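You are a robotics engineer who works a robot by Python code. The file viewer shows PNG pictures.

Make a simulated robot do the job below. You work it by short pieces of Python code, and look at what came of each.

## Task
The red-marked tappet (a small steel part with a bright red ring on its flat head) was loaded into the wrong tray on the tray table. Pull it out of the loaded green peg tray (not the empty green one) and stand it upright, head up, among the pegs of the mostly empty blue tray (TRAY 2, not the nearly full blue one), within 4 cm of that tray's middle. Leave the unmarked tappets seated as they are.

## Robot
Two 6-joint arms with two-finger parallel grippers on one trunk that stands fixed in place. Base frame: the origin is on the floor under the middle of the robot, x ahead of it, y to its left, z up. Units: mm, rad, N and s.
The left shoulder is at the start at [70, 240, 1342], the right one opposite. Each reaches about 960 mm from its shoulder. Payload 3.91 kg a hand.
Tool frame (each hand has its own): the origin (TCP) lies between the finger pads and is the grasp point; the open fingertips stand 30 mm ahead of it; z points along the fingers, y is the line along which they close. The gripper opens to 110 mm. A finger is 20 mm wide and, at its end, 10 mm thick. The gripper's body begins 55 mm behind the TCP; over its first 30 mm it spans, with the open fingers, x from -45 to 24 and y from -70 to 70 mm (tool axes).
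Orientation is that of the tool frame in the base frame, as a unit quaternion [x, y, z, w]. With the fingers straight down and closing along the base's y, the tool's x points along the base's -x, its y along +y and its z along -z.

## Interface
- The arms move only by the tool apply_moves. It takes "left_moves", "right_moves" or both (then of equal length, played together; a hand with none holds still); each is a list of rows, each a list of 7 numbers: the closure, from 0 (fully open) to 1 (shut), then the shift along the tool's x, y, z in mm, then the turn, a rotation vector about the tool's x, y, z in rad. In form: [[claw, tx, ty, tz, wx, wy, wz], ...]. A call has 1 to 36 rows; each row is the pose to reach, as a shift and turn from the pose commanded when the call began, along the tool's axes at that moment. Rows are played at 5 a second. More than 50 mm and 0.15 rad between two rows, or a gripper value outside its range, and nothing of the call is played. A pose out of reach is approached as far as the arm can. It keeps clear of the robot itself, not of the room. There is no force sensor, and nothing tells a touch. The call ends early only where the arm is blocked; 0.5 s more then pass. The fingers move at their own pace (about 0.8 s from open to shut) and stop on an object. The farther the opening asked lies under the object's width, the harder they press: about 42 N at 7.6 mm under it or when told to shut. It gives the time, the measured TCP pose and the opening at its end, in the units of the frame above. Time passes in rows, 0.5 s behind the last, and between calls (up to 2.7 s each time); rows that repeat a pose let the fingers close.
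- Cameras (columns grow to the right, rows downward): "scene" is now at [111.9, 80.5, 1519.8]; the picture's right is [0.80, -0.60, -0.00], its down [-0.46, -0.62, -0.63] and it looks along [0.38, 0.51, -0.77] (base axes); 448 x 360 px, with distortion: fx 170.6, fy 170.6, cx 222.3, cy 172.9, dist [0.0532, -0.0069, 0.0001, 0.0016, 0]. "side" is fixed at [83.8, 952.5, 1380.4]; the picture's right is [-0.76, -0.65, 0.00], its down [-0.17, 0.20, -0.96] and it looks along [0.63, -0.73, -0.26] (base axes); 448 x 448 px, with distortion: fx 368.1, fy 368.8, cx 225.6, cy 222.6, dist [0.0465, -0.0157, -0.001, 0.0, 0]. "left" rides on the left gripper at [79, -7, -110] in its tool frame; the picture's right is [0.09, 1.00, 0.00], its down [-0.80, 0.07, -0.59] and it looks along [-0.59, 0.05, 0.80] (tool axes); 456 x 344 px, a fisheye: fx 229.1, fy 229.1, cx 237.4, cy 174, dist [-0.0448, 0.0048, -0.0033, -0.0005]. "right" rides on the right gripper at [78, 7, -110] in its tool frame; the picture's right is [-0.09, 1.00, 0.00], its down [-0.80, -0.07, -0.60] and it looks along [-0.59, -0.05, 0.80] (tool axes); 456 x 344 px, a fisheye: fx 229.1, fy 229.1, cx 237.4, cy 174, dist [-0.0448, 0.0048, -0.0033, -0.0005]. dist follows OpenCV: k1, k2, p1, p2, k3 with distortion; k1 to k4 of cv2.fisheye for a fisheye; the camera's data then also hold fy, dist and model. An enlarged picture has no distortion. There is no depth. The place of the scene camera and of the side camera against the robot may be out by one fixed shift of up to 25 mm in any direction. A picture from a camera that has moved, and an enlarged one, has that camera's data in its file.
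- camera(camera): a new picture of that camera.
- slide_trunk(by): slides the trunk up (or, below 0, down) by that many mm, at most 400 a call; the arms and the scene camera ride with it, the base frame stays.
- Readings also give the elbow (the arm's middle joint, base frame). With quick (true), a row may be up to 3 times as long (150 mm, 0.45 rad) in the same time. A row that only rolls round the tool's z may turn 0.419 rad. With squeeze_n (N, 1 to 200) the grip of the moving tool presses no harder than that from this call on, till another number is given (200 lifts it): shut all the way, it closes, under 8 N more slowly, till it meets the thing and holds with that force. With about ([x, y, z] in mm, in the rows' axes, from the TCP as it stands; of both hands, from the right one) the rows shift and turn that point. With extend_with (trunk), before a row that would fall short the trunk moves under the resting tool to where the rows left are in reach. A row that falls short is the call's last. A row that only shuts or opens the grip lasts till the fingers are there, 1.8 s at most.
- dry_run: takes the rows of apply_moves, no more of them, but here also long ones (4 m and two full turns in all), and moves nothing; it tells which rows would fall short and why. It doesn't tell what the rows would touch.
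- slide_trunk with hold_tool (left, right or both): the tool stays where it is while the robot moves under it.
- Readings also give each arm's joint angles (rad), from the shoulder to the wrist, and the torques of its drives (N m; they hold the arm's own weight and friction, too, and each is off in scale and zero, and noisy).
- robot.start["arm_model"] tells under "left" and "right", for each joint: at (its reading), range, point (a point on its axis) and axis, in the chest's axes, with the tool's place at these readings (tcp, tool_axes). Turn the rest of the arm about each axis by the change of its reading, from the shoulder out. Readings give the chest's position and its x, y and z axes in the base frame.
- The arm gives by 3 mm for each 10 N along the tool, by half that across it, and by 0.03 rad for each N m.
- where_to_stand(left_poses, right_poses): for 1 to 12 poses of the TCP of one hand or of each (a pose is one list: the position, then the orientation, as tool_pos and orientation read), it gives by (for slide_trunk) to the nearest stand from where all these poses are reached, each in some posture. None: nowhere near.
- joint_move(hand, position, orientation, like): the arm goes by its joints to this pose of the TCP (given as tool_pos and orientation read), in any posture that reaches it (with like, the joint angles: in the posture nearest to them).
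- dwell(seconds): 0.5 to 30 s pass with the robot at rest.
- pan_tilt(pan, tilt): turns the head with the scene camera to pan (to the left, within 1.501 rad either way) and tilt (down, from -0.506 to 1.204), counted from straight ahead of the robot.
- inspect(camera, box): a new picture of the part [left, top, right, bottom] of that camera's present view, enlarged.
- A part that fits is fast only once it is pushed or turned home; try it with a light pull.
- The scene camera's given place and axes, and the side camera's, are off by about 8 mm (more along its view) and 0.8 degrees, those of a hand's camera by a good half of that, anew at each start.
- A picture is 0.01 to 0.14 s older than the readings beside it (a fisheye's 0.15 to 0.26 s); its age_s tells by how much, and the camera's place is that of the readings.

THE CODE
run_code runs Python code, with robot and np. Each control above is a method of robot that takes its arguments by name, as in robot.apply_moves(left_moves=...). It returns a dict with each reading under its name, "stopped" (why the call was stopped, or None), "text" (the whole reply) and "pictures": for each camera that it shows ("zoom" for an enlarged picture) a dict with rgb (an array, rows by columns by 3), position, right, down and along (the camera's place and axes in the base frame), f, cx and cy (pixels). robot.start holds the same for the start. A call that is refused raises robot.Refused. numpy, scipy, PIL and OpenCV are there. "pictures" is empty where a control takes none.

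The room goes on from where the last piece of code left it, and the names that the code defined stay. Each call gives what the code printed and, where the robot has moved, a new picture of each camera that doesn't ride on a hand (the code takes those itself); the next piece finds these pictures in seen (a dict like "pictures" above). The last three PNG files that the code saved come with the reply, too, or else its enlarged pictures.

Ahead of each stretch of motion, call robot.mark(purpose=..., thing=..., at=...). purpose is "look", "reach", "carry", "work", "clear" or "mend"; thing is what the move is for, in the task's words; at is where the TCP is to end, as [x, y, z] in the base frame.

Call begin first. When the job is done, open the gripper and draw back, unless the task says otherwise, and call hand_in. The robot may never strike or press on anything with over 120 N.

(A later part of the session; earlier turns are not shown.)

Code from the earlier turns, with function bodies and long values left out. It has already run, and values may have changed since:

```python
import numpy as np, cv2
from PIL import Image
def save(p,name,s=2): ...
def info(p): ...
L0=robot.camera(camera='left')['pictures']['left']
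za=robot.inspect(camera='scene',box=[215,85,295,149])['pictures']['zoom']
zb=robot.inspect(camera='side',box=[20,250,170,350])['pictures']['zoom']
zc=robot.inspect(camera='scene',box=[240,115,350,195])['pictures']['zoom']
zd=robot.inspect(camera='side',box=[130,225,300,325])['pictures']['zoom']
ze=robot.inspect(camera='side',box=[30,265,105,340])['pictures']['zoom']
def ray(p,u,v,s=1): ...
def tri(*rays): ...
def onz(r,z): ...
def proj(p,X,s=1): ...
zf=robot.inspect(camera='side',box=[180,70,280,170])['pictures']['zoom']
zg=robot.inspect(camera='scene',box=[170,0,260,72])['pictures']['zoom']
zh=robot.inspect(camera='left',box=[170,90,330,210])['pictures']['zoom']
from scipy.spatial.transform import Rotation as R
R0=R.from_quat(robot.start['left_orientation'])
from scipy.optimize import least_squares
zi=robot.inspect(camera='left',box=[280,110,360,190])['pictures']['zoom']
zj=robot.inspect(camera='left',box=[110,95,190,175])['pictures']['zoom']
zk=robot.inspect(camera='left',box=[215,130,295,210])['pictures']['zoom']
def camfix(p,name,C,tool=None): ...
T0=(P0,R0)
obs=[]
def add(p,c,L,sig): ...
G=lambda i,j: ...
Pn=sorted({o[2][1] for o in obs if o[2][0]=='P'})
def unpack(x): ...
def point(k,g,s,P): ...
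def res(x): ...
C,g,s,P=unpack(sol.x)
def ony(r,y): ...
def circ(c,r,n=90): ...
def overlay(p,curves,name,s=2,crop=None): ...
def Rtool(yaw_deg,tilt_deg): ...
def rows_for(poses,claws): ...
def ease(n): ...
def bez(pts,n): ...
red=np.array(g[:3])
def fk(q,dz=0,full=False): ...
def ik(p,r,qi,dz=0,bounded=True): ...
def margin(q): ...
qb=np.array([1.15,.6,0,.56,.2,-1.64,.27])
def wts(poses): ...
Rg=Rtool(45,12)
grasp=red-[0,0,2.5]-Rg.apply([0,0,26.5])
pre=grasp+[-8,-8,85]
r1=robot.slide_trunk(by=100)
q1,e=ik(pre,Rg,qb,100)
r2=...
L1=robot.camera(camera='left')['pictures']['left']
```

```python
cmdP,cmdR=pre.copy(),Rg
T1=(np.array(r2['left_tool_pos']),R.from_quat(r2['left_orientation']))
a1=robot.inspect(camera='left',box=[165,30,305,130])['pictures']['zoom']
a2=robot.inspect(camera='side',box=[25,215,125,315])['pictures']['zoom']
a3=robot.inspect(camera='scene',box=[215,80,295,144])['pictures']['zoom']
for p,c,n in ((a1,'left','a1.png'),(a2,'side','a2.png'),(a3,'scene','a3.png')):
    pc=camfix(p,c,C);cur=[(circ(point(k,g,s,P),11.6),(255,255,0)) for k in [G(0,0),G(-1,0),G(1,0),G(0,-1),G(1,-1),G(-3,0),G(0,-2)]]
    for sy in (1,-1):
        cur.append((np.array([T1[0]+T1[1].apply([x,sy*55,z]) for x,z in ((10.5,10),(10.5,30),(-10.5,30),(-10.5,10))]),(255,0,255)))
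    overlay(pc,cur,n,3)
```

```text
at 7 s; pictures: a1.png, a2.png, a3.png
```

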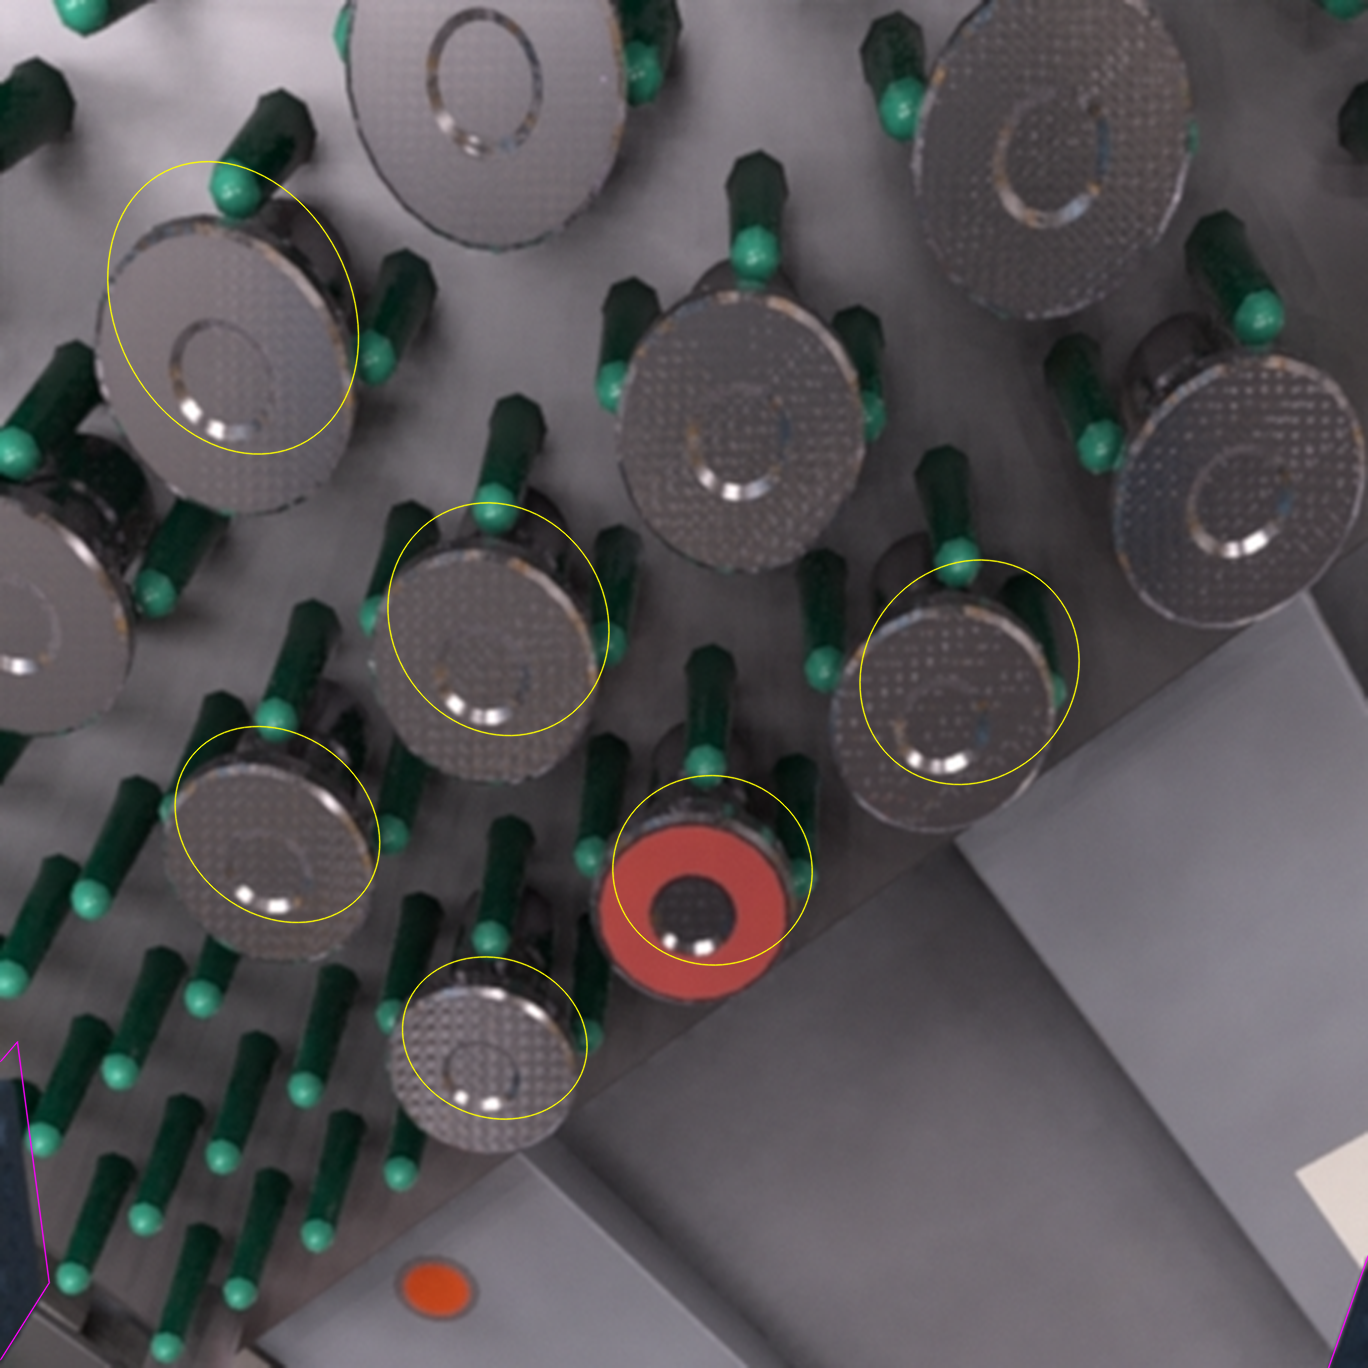

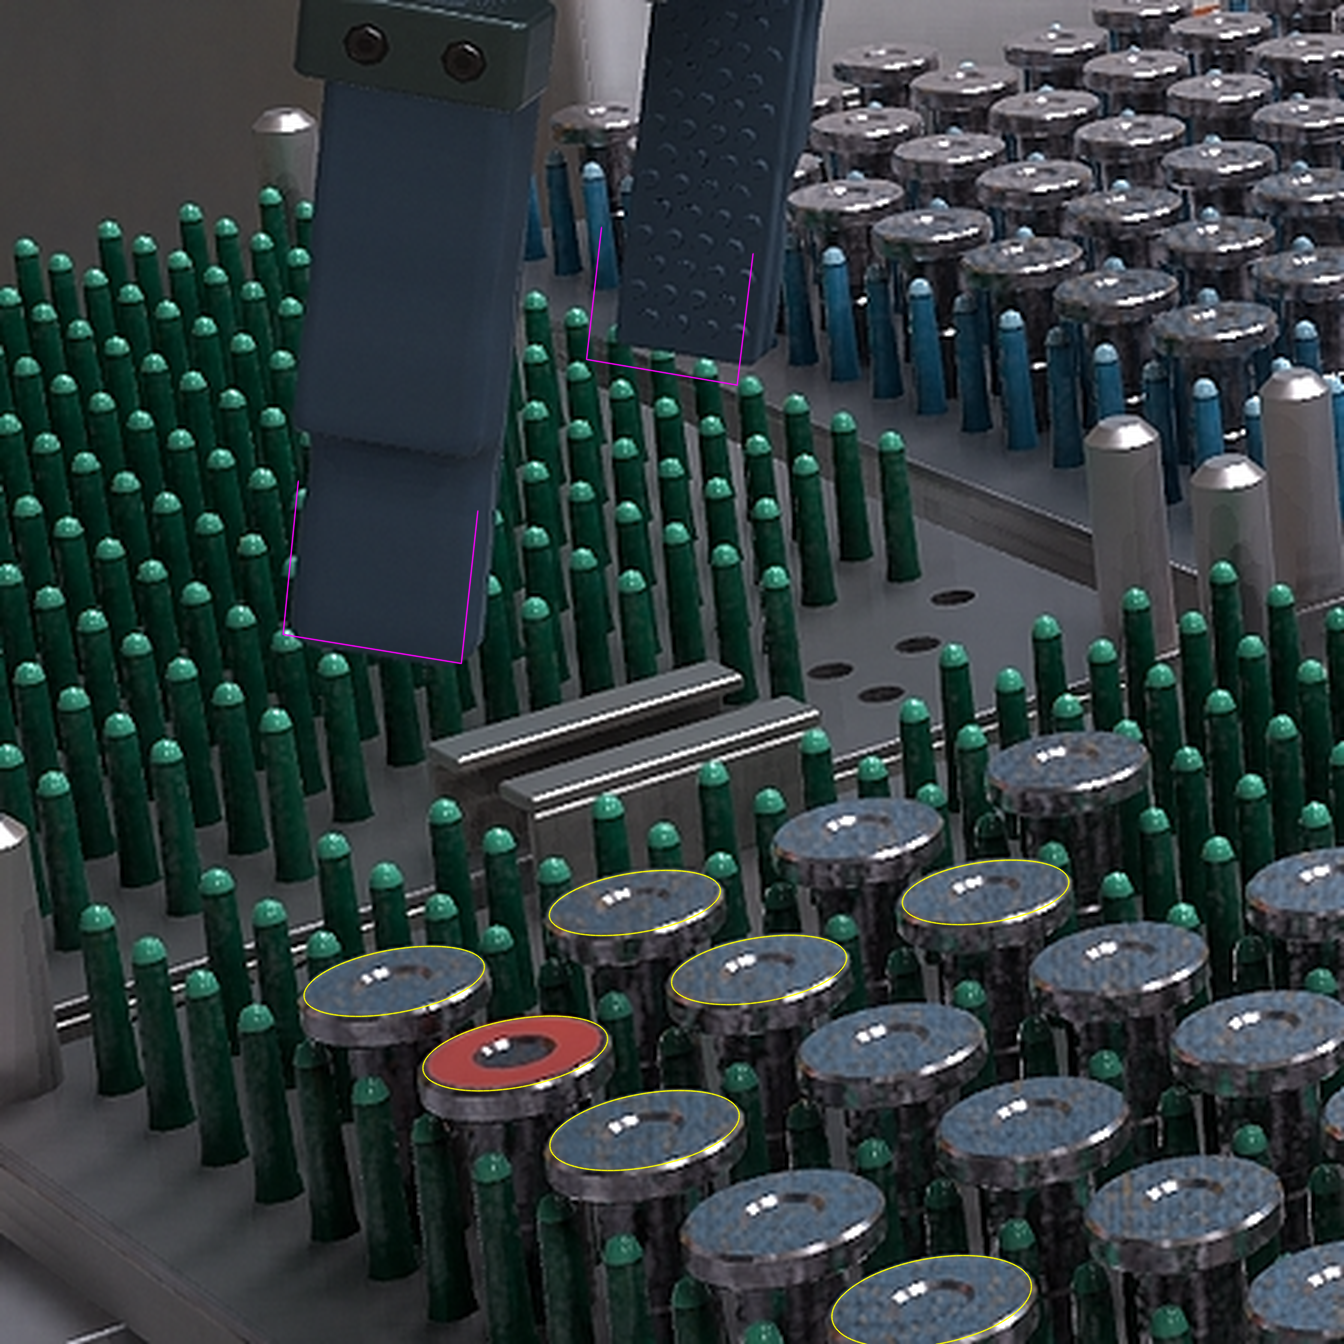

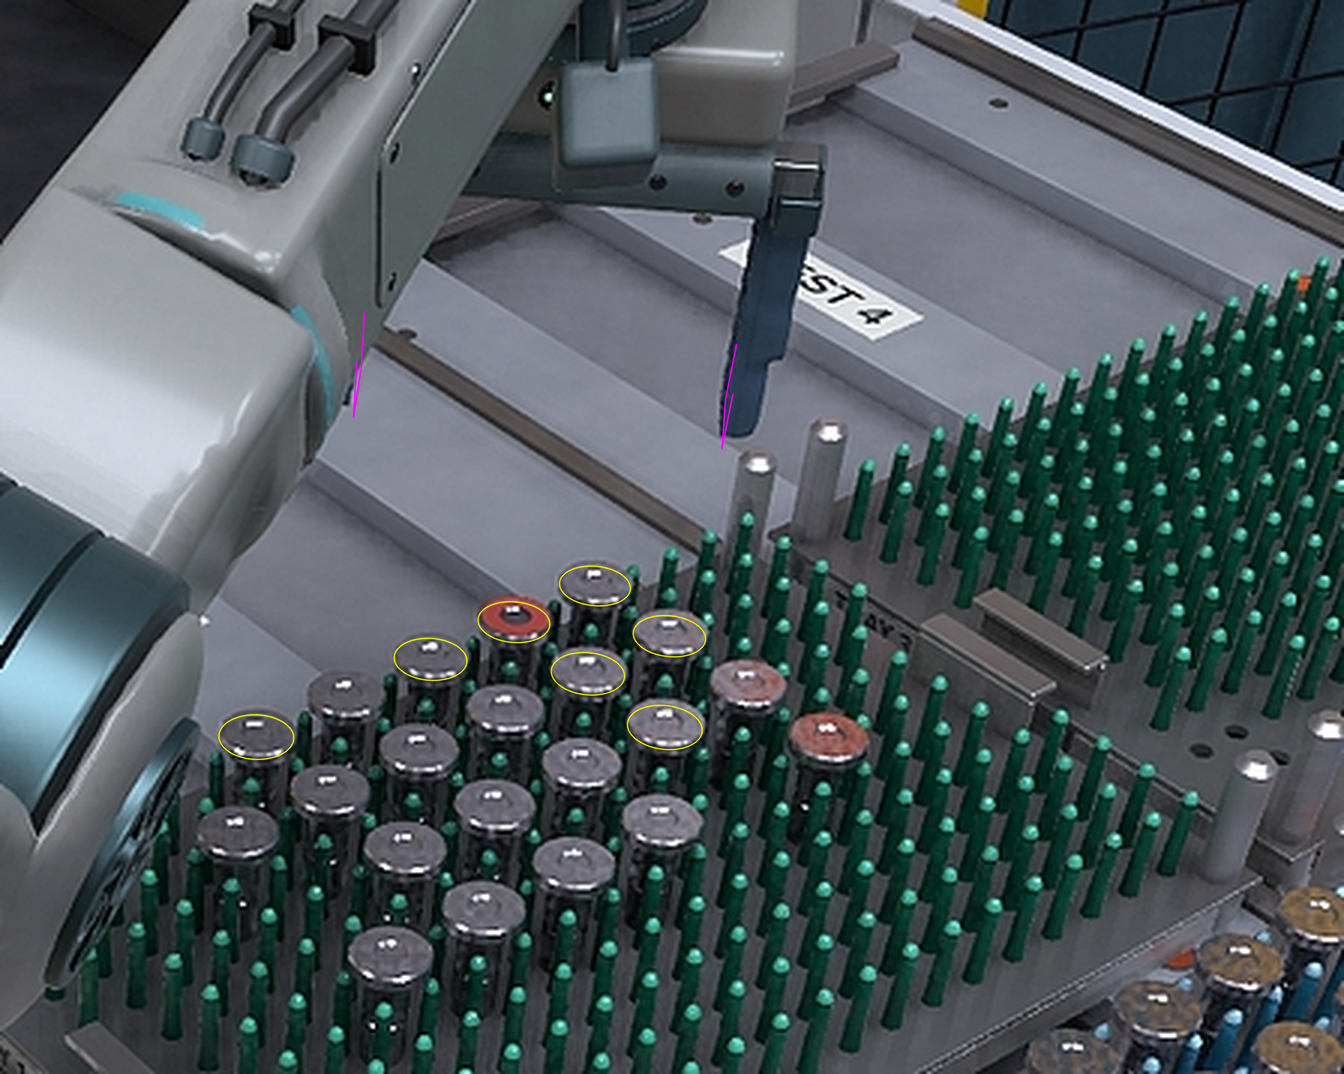

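```python
a4=robot.inspect(camera='side',box=[35,205,110,280])['pictures']['zoom']
a5=robot.inspect(camera='left',box=[280,110,360,190])['pictures']['zoom']
a6=robot.inspect(camera='left',box=[110,95,190,175])['pictures']['zoom']
a7=robot.inspect(camera='left',box=[60,170,400,260])['pictures']['zoom']
print(np.abs(a5['rgb'][300:456,250:456].astype(int)-zi['rgb'][300:456,250:456]).mean())
for p,T in ((zi,T0),(a5,T1)):
    print(T[1].inv().apply(p['position']-T[0]),T[1].inv().apply(p['along']),T[1].inv().apply(p['right']),p['f'],p['cx'],p['cy'])
save(a4,'a4.png',3);save(a7,'a7.png',3)
from scipy import ndimage as ndi
def caps(p,col):
    im=p['rgb'].astype(float);r_,g_,b_=im[...,0],im[...,1],im[...,2]
    im2=cv2.GaussianBlur(im,(0,0),.6);r_,g_,b_=im2[...,0],im2[...,1],im2[...,2]
    if col=='g': m=(g_>98)&(g_-r_>28)&(g_>b_+5)
    else: m=(b_>150)&(b_-r_>22)&(g_>135)&(b_>g_)
    m=ndi.binary_fill_holes(m)
    lb,n=ndi.label(m);out=[]
    for i,sl in enumerate(ndi.find_objects(lb)):
        ys,xs=np.nonzero(lb[sl]==i+1)
        if sl[0].start==0 or sl[1].start==0 or sl[0].stop==m.shape[0] or sl[1].stop==m.shape[1]: continue
        out.append((xs.mean()+sl[1].start,ys.mean()+sl[0].start,len(xs)))
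    return np.array(out),m
tiles=[]
for p in (a1,a2,zk,za):
    o,m=caps(p,'g');t=p['rgb'].copy();t[m]=(255,0,255);tt=np.zeros((456,456,3),np.uint8);tt[:t.shape[0],:t.shape[1]]=t;tiles.append(tt);print(len(o),np.median(o[:,2]))
Image.fromarray(np.vstack([np.hstack(tiles[:2]),np.hstack(tiles[2:])])).resize((1368,1368)).save('m.png')
```

```text
5.700761347606008
[  80.62   -6.82 -108.73] [-0.59  0.05  0.8 ] [ 0.09  1.   -0.  ] 1045.8 -197.7 357.1
[  78.59   -7.25 -109.63] [-0.59  0.05  0.8 ] [ 0.09  1.   -0.  ] 1045.8 -197.7 357.1
34 77.0
160 34.0
67 61.0
238 19.0
at 7 s; pictures: a4.png, a7.png, m.png
```

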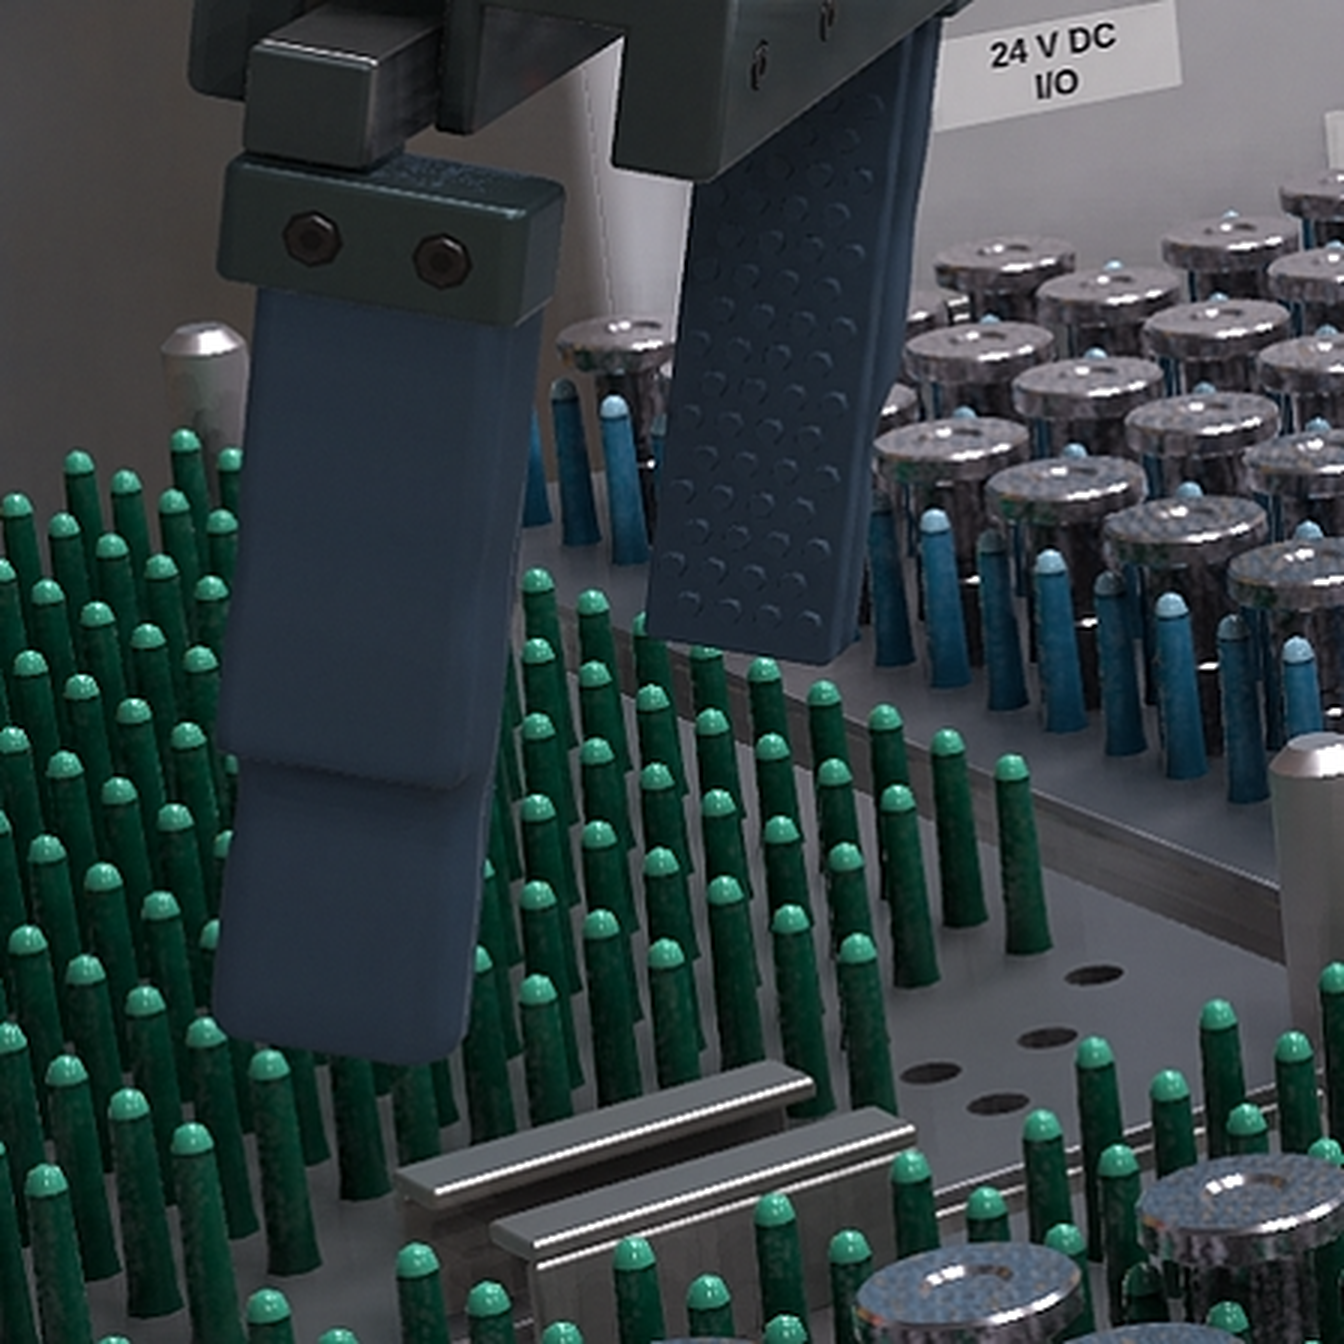

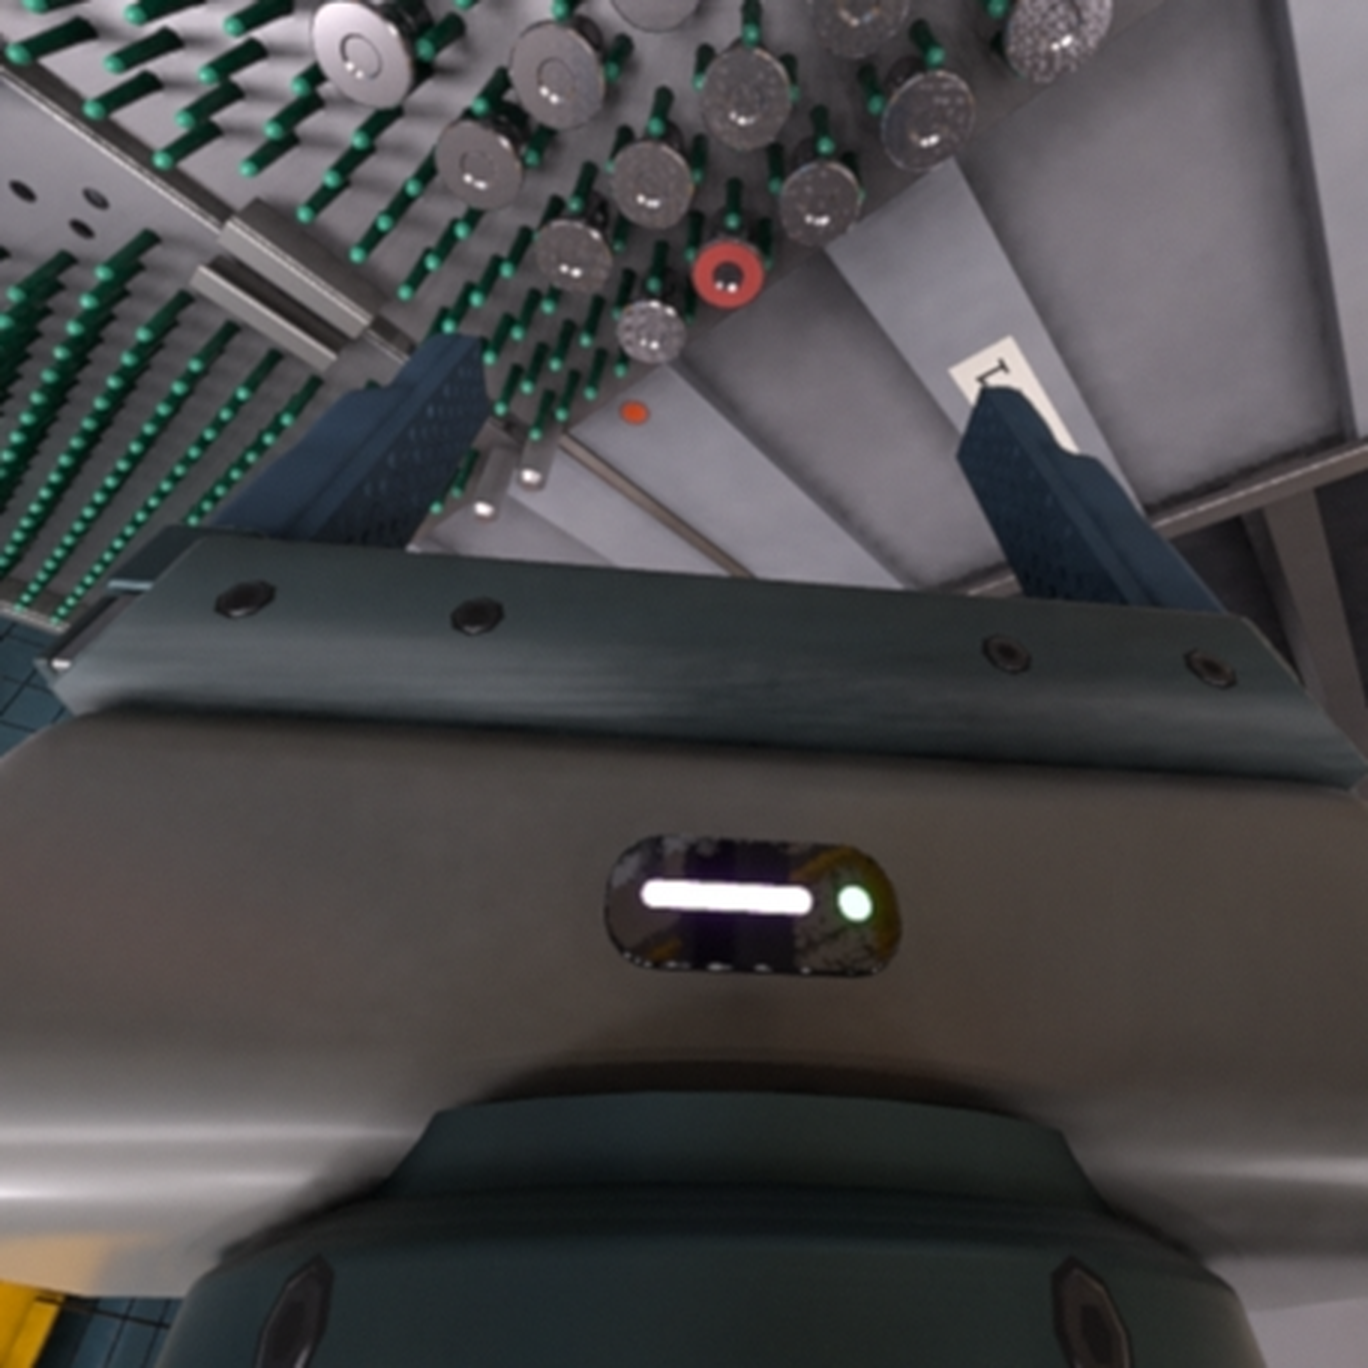

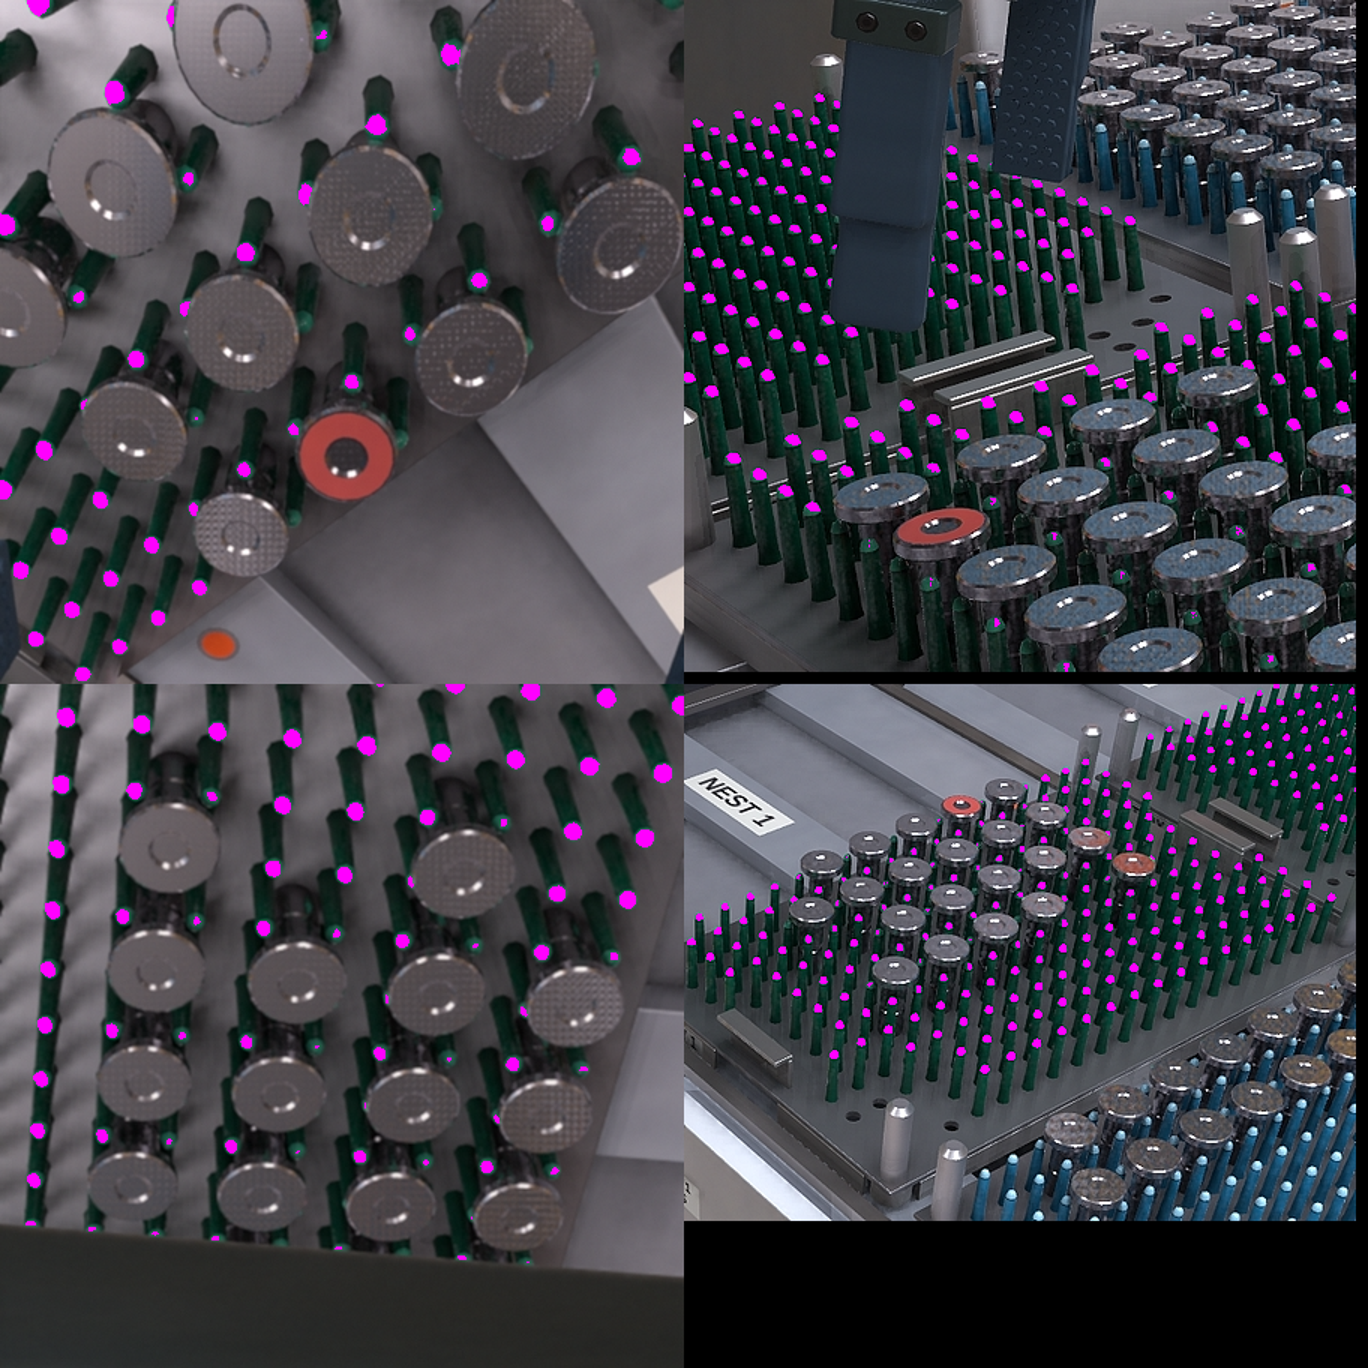

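```python
A0=np.stack([R0.inv().apply(zi[k]) for k in ('right','down','along')],1);U,_,Vt=np.linalg.svd(A0);A0=U@Vt
stops=[T0,T1]
def pix(u,v,s): return ((u+.5)/s-.5,(v+.5)/s-.5)
OB=[]  # (pic, cam, stop, key, u, v, sigma) in native px
def add2(p,c,st,L,s,sig):
    for k,u,v in L: OB.append((p,c,st,k,*pix(u,v,s),sig/s))
for p,c,k,u,v,sig in obs:
    if k[0]=='F': k=('F',np.sign(k[1]),k[2])
    if p is L0: continue
    add2(p,c,0,[(k,u,v)],2,sig*(1.3 if k[0]=='G' else 1))
add2(zf,'side',0,[(('B',-1,1,55),83,228),(('B',1,1,55),141,224)],2,2)
add2(zg,'scene',0,[(('B',1,-1,55),508,297),(('B',-1,-1,55),545,290)],2,2)
add2(a4,'side',1,[(('B',-1,1,55),312,238),(('B',1,1,55),442,261),(('S',0),759,65),(('S',1),826,19),(('F',-1,-55),646,637),(('F',1,-55),829,665)],3,3)
add2(a4,'side',1,[(('F',1,55),466,1038)],3,6)
add2(a3,'scene',1,[(('S',2),658,182),(('S',3),735,188),(('F',1,-55),720,435),(G(0,0),514,618),(G(1,-3),828,735),(G(-4,-3),390,953),(G(-4,-1),237,829),(('P','gfl'),757,460)],3,2.5)
add2(a7,'left',1,[(('S',3),244,598),(('S',2),477,615),(('S',1),1007,653),(('S',0),1211,667),(('P','gfl'),531,475)],3,3)
add2(a1,'left',1,[(G(0,0),693,913),(G(1,0),481,1072),(G(-1,0),942,722),(G(-2,0),1240,500),(G(0,-1),483,673),(G(-1,-1),740,440),(G(0,-2),222,378),(G(-1,-2),484,81),(G(-2,-1),1052,157)],3,5)
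class Model:
    def __init__(m,ns):
        m.ns=ns;m.sl={};m.x0=[];m.sig=[]
        def f(n,v,sg): 
            v=np.atleast_1d(np.array(v,float));m.sl[n]=slice(len(m.x0),len(m.x0)+len(v));m.x0+=list(v);m.sig+=list(np.broadcast_to(sg,v.shape))
        f('scene',[0]*6,[6,6,12,.012,.012,.012]);f('side',[0]*6,[6,6,12,.012,.012,.012]);f('left',[0]*6,[5,5,9,.008,.008,.008]);f('shift',[0]*3,14)
        f('g',[718,670,1063,0,35.45],[50,50,50,.1,2]);f('tilt',[0,0],.002);f('b',[558.2,417,0,0],[50,50,.1,.5]);f('s',[23,45,25,-62.7],10);f('blk',[5.5,14,-50],10);f('w',10.2,.5)
        f('hc',[10,10,10.3],[1,1,1])
        for n in Pn: f('P'+n,P[n],100)
        for i in range(ns): f('T%d'%i,[0]*6,[1.5]*3+[.005]*3);f('H%d'%i,[0]*6,[1.]*3+[.002]*3)
        m.x0=np.array(m.x0);m.sig=np.array(m.sig);m.x=m.x0.copy()
    def get(m,n,x=None): return (m.x if x is None else x)[m.sl[n]]
    def tool(m,st,x=None):
        d=m.get('T%d'%st,x);return stops[st][0]+d[:3],R.from_rotvec(d[3:])*stops[st][1]
    def cam(m,p,c,st,x=None):
        if c=='left':
            tp,tr=m.tool(st,x);d=m.get('left',x);q=dict(p)
            q['position']=tp+tr.apply(np.array([79,-7,-110.])+A0@d[:3])
            q['right'],q['down'],q['along']=(tr.as_matrix()@A0@R.from_rotvec(d[3:]).as_matrix()).T;return q
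        d=m.get(c,x)+(m.get('H%d'%st,x) if c=='scene' else 0)
        return camfix(p,c,{c:d,'shift':m.get('shift',x)})
    def grid(m,tray,i,j,h,x=None):
        g=m.get('g',x);b=m.get('b',x);t=m.get('tilt',x)
        o,yaw,z=(g[:2],g[3],g[2]) if tray=='g' else (b[:2],b[2],g[2]+b[3])
        c,sn=np.cos(yaw),np.sin(yaw);a,bb=np.asarray(i)*g[4],np.asarray(j)*g[4]
        X=o[0]+c*a-sn*bb;Y=o[1]+sn*a+c*bb
        return np.stack([X,Y,z-h+t[0]*(X-718)+t[1]*(Y-670)],-1)
    def pt(m,k,st,c,x=None,T=None):
        if k[0]=='G': return m.grid('g',k[1],k[2],0,x)
        if k[0]=='P': return m.get('P'+k[1],x)
        tp,tr=T or m.tool(st,x)
        if k[0]=='F': v=[k[1]*m.get('w',x)[0],k[2],30]
        if k[0]=='S': s=m.get('s',x);v=[s[0],[s[1],s[2],-s[2],-s[1]][k[1]],s[3]]
        if k[0]=='B': b=m.get('blk',x);v=[k[1]*b[0],k[2]*(k[3]+b[1]),b[2]]
        return tp+tr.apply(v)
    def hc(m,c,x=None): return m.get('hc',x)[['side','scene','left'].index(c)]
    def res(m,x):
        r=[];cache={};Ts=[m.tool(i,x) for i in range(m.ns)]
        for p,c,st,k,u,v,sig in OB:
            if id(p) not in cache: cache[id(p)]=m.cam(p,c,st,x)
            r.append((proj(cache[id(p)],m.pt(k,st,c,x,Ts[st]))[0]-[u,v])/sig)
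        for p,c,st,tray,ij,uv,sig in PEG:
            r.append(((proj(m.cam(p,c,st,x),m.grid(tray,ij[:,0],ij[:,1],m.hc(c,x),x))-uv)/sig).ravel())
        r.append((x-m.x0)/m.sig);return np.concatenate(r)
    def fit(m):
        so=least_squares(m.res,m.x,x_scale='jac',loss='soft_l1',f_scale=1.5,max_nfev=25);m.x=so.x;m.so=so
    def report(m):
        r=m.res(m.x)
        for o,e in zip(OB,r[:2*len(OB)].reshape(-1,2)):
            if np.abs(e).max()>2: print('  big',o[1],o[2],o[3],e)
        with np.printoptions(precision=4):
            for n in m.sl:
                if n[0] not in 'PH': print(n,m.get(n))
PEG=[]
M=Model(2);M.fit();M.report()
def match(p,c,st,tray,tol=3.):
    o,_=caps(p,tray)
    if len(o)==0: return
    pc=M.cam(p,c,st);gg=M.get('g');bb=M.get('b');org,yaw=(gg[:2],gg[3]) if tray=='g' else (bb[:2],bb[2])
    ij=[];uv=[]
    for u,v,n in o:
        X=onz(ray(pc,u,v),gg[2]-M.hc(c))
        lo,hi=((510,470),(840,690)) if tray=='g' else ((510,215),(840,440))
        if not(lo[0]<X[0]<hi[0] and lo[1]<X[1]<hi[1]): continue
        d=X[:2]-org;a=np.array([np.cos(yaw)*d[0]+np.sin(yaw)*d[1],-np.sin(yaw)*d[0]+np.cos(yaw)*d[1]])/gg[4]
        k=np.round((a-.25)*2)/2+.25
        dep=(X-pc['position'])@pc['along'];area=np.pi*(2.1*p['f']/dep)**2
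        if np.linalg.norm(a-k)*gg[4]<tol and .5*area<n<2.2*area: ij.append(k);uv.append((u,v))
    if len(ij)>3: PEG.append((p,c,st,tray,np.array(ij),np.array(uv),.8))
    print(c,st,tray,len(o),len(ij))
views=[(za,'scene',0,'g'),(zb,'side',0,'g'),(ze,'side',0,'g'),(zk,'left',0,'g'),(zh,'left',0,'g'),(zi,'left',0,'g'),(zc,'scene',0,'b'),(zd,'side',0,'b'),(zd,'side',0,'g'),(zj,'left',0,'b'),(a1,'left',1,'g'),(a3,'scene',1,'g'),(a7,'left',1,'g')]
PEG=[]
for v in views: match(*v)
M.fit();M.report()
for p,c,st,tray,ij,uv,sig in PEG:
    e=proj(M.cam(p,c,st),M.grid(tray,ij[:,0],ij[:,1],M.hc(c)))-uv;print(c,st,tray,e.mean(0),e.std(0))
```

```text
big left 1 ('P', 'gfl') [-0.07  2.36]
scene [ 1.4415  0.1764  7.2889 -0.003   0.0064 -0.005 ]
side [ 0.9576  3.1147  1.6897  0.0074 -0.0024  0.0008]
left [ 0.2752  5.8779  9.918  -0.0033  0.0037 -0.0135]
shift [  2.1327  -2.0088 -15.4118]
g [ 720.3453  671.4749 1060.8985    0.0006   35.575 ]
tilt [-0.0005  0.0004]
b [558.2 417.    0.    0. ]
s [ 22.9989  45.2866  24.9129 -62.9036]
blk [  5.4494  15.1549 -47.5876]
w [9.5648]
hc [10.  10.  10.3]
T0 [ 1.35    0.6863 -0.8341  0.001  -0.0009 -0.0011]
T1 [-1.4162 -0.6511  1.2112 -0.0018  0.0015  0.0004]
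scene 0 g 238 159
side 0 g 267 112
side 0 g 45 32
left 0 g 67 40
left 0 g 82 72
left 0 g 13 10
scene 0 b 237 90
side 0 b 186 13
side 0 g 69 65
left 0 b 27 17
left 1 g 34 22
scene 1 g 248 134
left 1 g 110 37
  big left 1 ('P', 'gfl') [-0.06  2.28]
scene [ 1.2303  0.8776  5.8192 -0.0009  0.0049 -0.0042]
side [ 0.4426  0.8946 -0.8347  0.0049 -0.0018  0.0039]
left [ 0.228   5.779   9.9988 -0.004   0.0041 -0.0137]
shift [  2.4801  -2.8492 -17.056 ]
g [ 720.7944  671.9214 1060.5174    0.0004   35.6226]
tilt [-0.0006  0.0008]
b [560.7508 417.7062   0.0008  -0.171 ]
s [ 23.0631  45.219   24.8584 -62.9766]
blk [  5.4558  15.3502 -47.7263]
w [9.5501]
hc [10.2501 10.5011 10.2617]
T0 [ 0.9081  0.4478 -0.9118  0.0029 -0.0013 -0.0003]
T1 [-0.9555 -0.418   1.1248  0.0021  0.0024 -0.0002]
scene 0 g [-0.05 -0.  ] [0.24 0.17]
side 0 g [-0.01  0.11] [0.21 0.18]
side 0 g [ 0.01 -0.3 ] [0.34 0.3 ]
left 0 g [0.07 0.1 ] [0.31 0.24]
left 0 g [ 0. -0.] [0.23 0.15]
left 0 g [-0.11 -0.26] [0.21 0.09]
scene 0 b [0.06 0.01] [0.18 0.11]
side 0 b [-0.19 -0.19] [0.17 0.19]
side 0 g [0.03 0.12] [0.21 0.17]
left 0 b [ 0.16 -0.18] [0.38 0.35]
left 1 g [0.03 0.04] [0.63 0.64]
scene 1 g [-0.02 -0.01] [0.22 0.13]
left 1 g [0.13 0.11] [0.22 0.24]
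at 7 s; pictures: none, as the robot has not moved
```

```python
red=M.grid('g',0,0,0)
tp,tr=M.tool(1);off=cmdP-tp
print('true',tp,'off',off,'rot err',(tr*cmdR.inv()).as_rotvec())
graspW=red-[0,0,2.4]-Rg.apply([0,0,26.5])
hover=graspW+off-13*Rg.apply([0,0,1])
def go(poses,claws,**kw):
    global cmdP,cmdR
    rows=rows_for(poses,claws)
    r=robot.apply_moves(left_moves=rows,**kw)
    cmdP,cmdR=np.array(poses[-1][0],float),poses[-1][1]
    print('stopped',r['stopped'],'t',r['t'],'cmd',cmdP,'meas',r['left_tool_pos'],r['left_orientation'],'w',r['left_gripper_width'],'q',r['left_joint angles'],'tq',r['left_joint torques'],'chest',r['chest position'])
    return r
cl=1-31/110
path=bez([cmdP,hover-35*Rg.apply([0,0,1]),hover],7)
poses=[(p,Rg) for p in path]
print(robot.dry_run(left_moves=rows_for(poses+[(graspW+off,Rg)],[cl]*8))['text'])
robot.mark(purpose='reach',thing='red-marked tappet',at=[float(v) for v in graspW+off])
r3=go(poses,[cl]*7)
stops.append((np.array(r3['left_tool_pos']),R.from_quat(r3['left_orientation'])))
b1=robot.inspect(camera='left',box=[175,70,295,190])['pictures']['zoom']
b2=robot.inspect(camera='side',box=[25,235,100,310])['pictures']['zoom']
b3=robot.inspect(camera='scene',box=[215,90,290,150])['pictures']['zoom']
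b4=robot.inspect(camera='left',box=[60,170,400,260])['pictures']['zoom']
save(b1,'b1.png',3);save(b2,'b2.png',3);save(b3,'b3.png',3)
```

```text
true [ 704.74  658.18 1173.02] off [ 1.28  0.01 -1.65] rot err [0. 0. 0.]
every row is in reach
stopped None t 8.5 cmd [ 716.27  666.13 1095.1 ] meas [716.4, 666.7, 1094.9] [-0.381, 0.919, 0.039, 0.094] w 30.9 q [0.997, 0.585, 0.0, 0.581, 0.243, -1.456, 0.305] tq [23.95, 7.16, 0.8, 4.85, 0.24, 0.42, 0.1] chest [6.1, -0.2, 1440.6]
at 8 s; pictures: scene, side, b1.png, b2.png, b3.png
```

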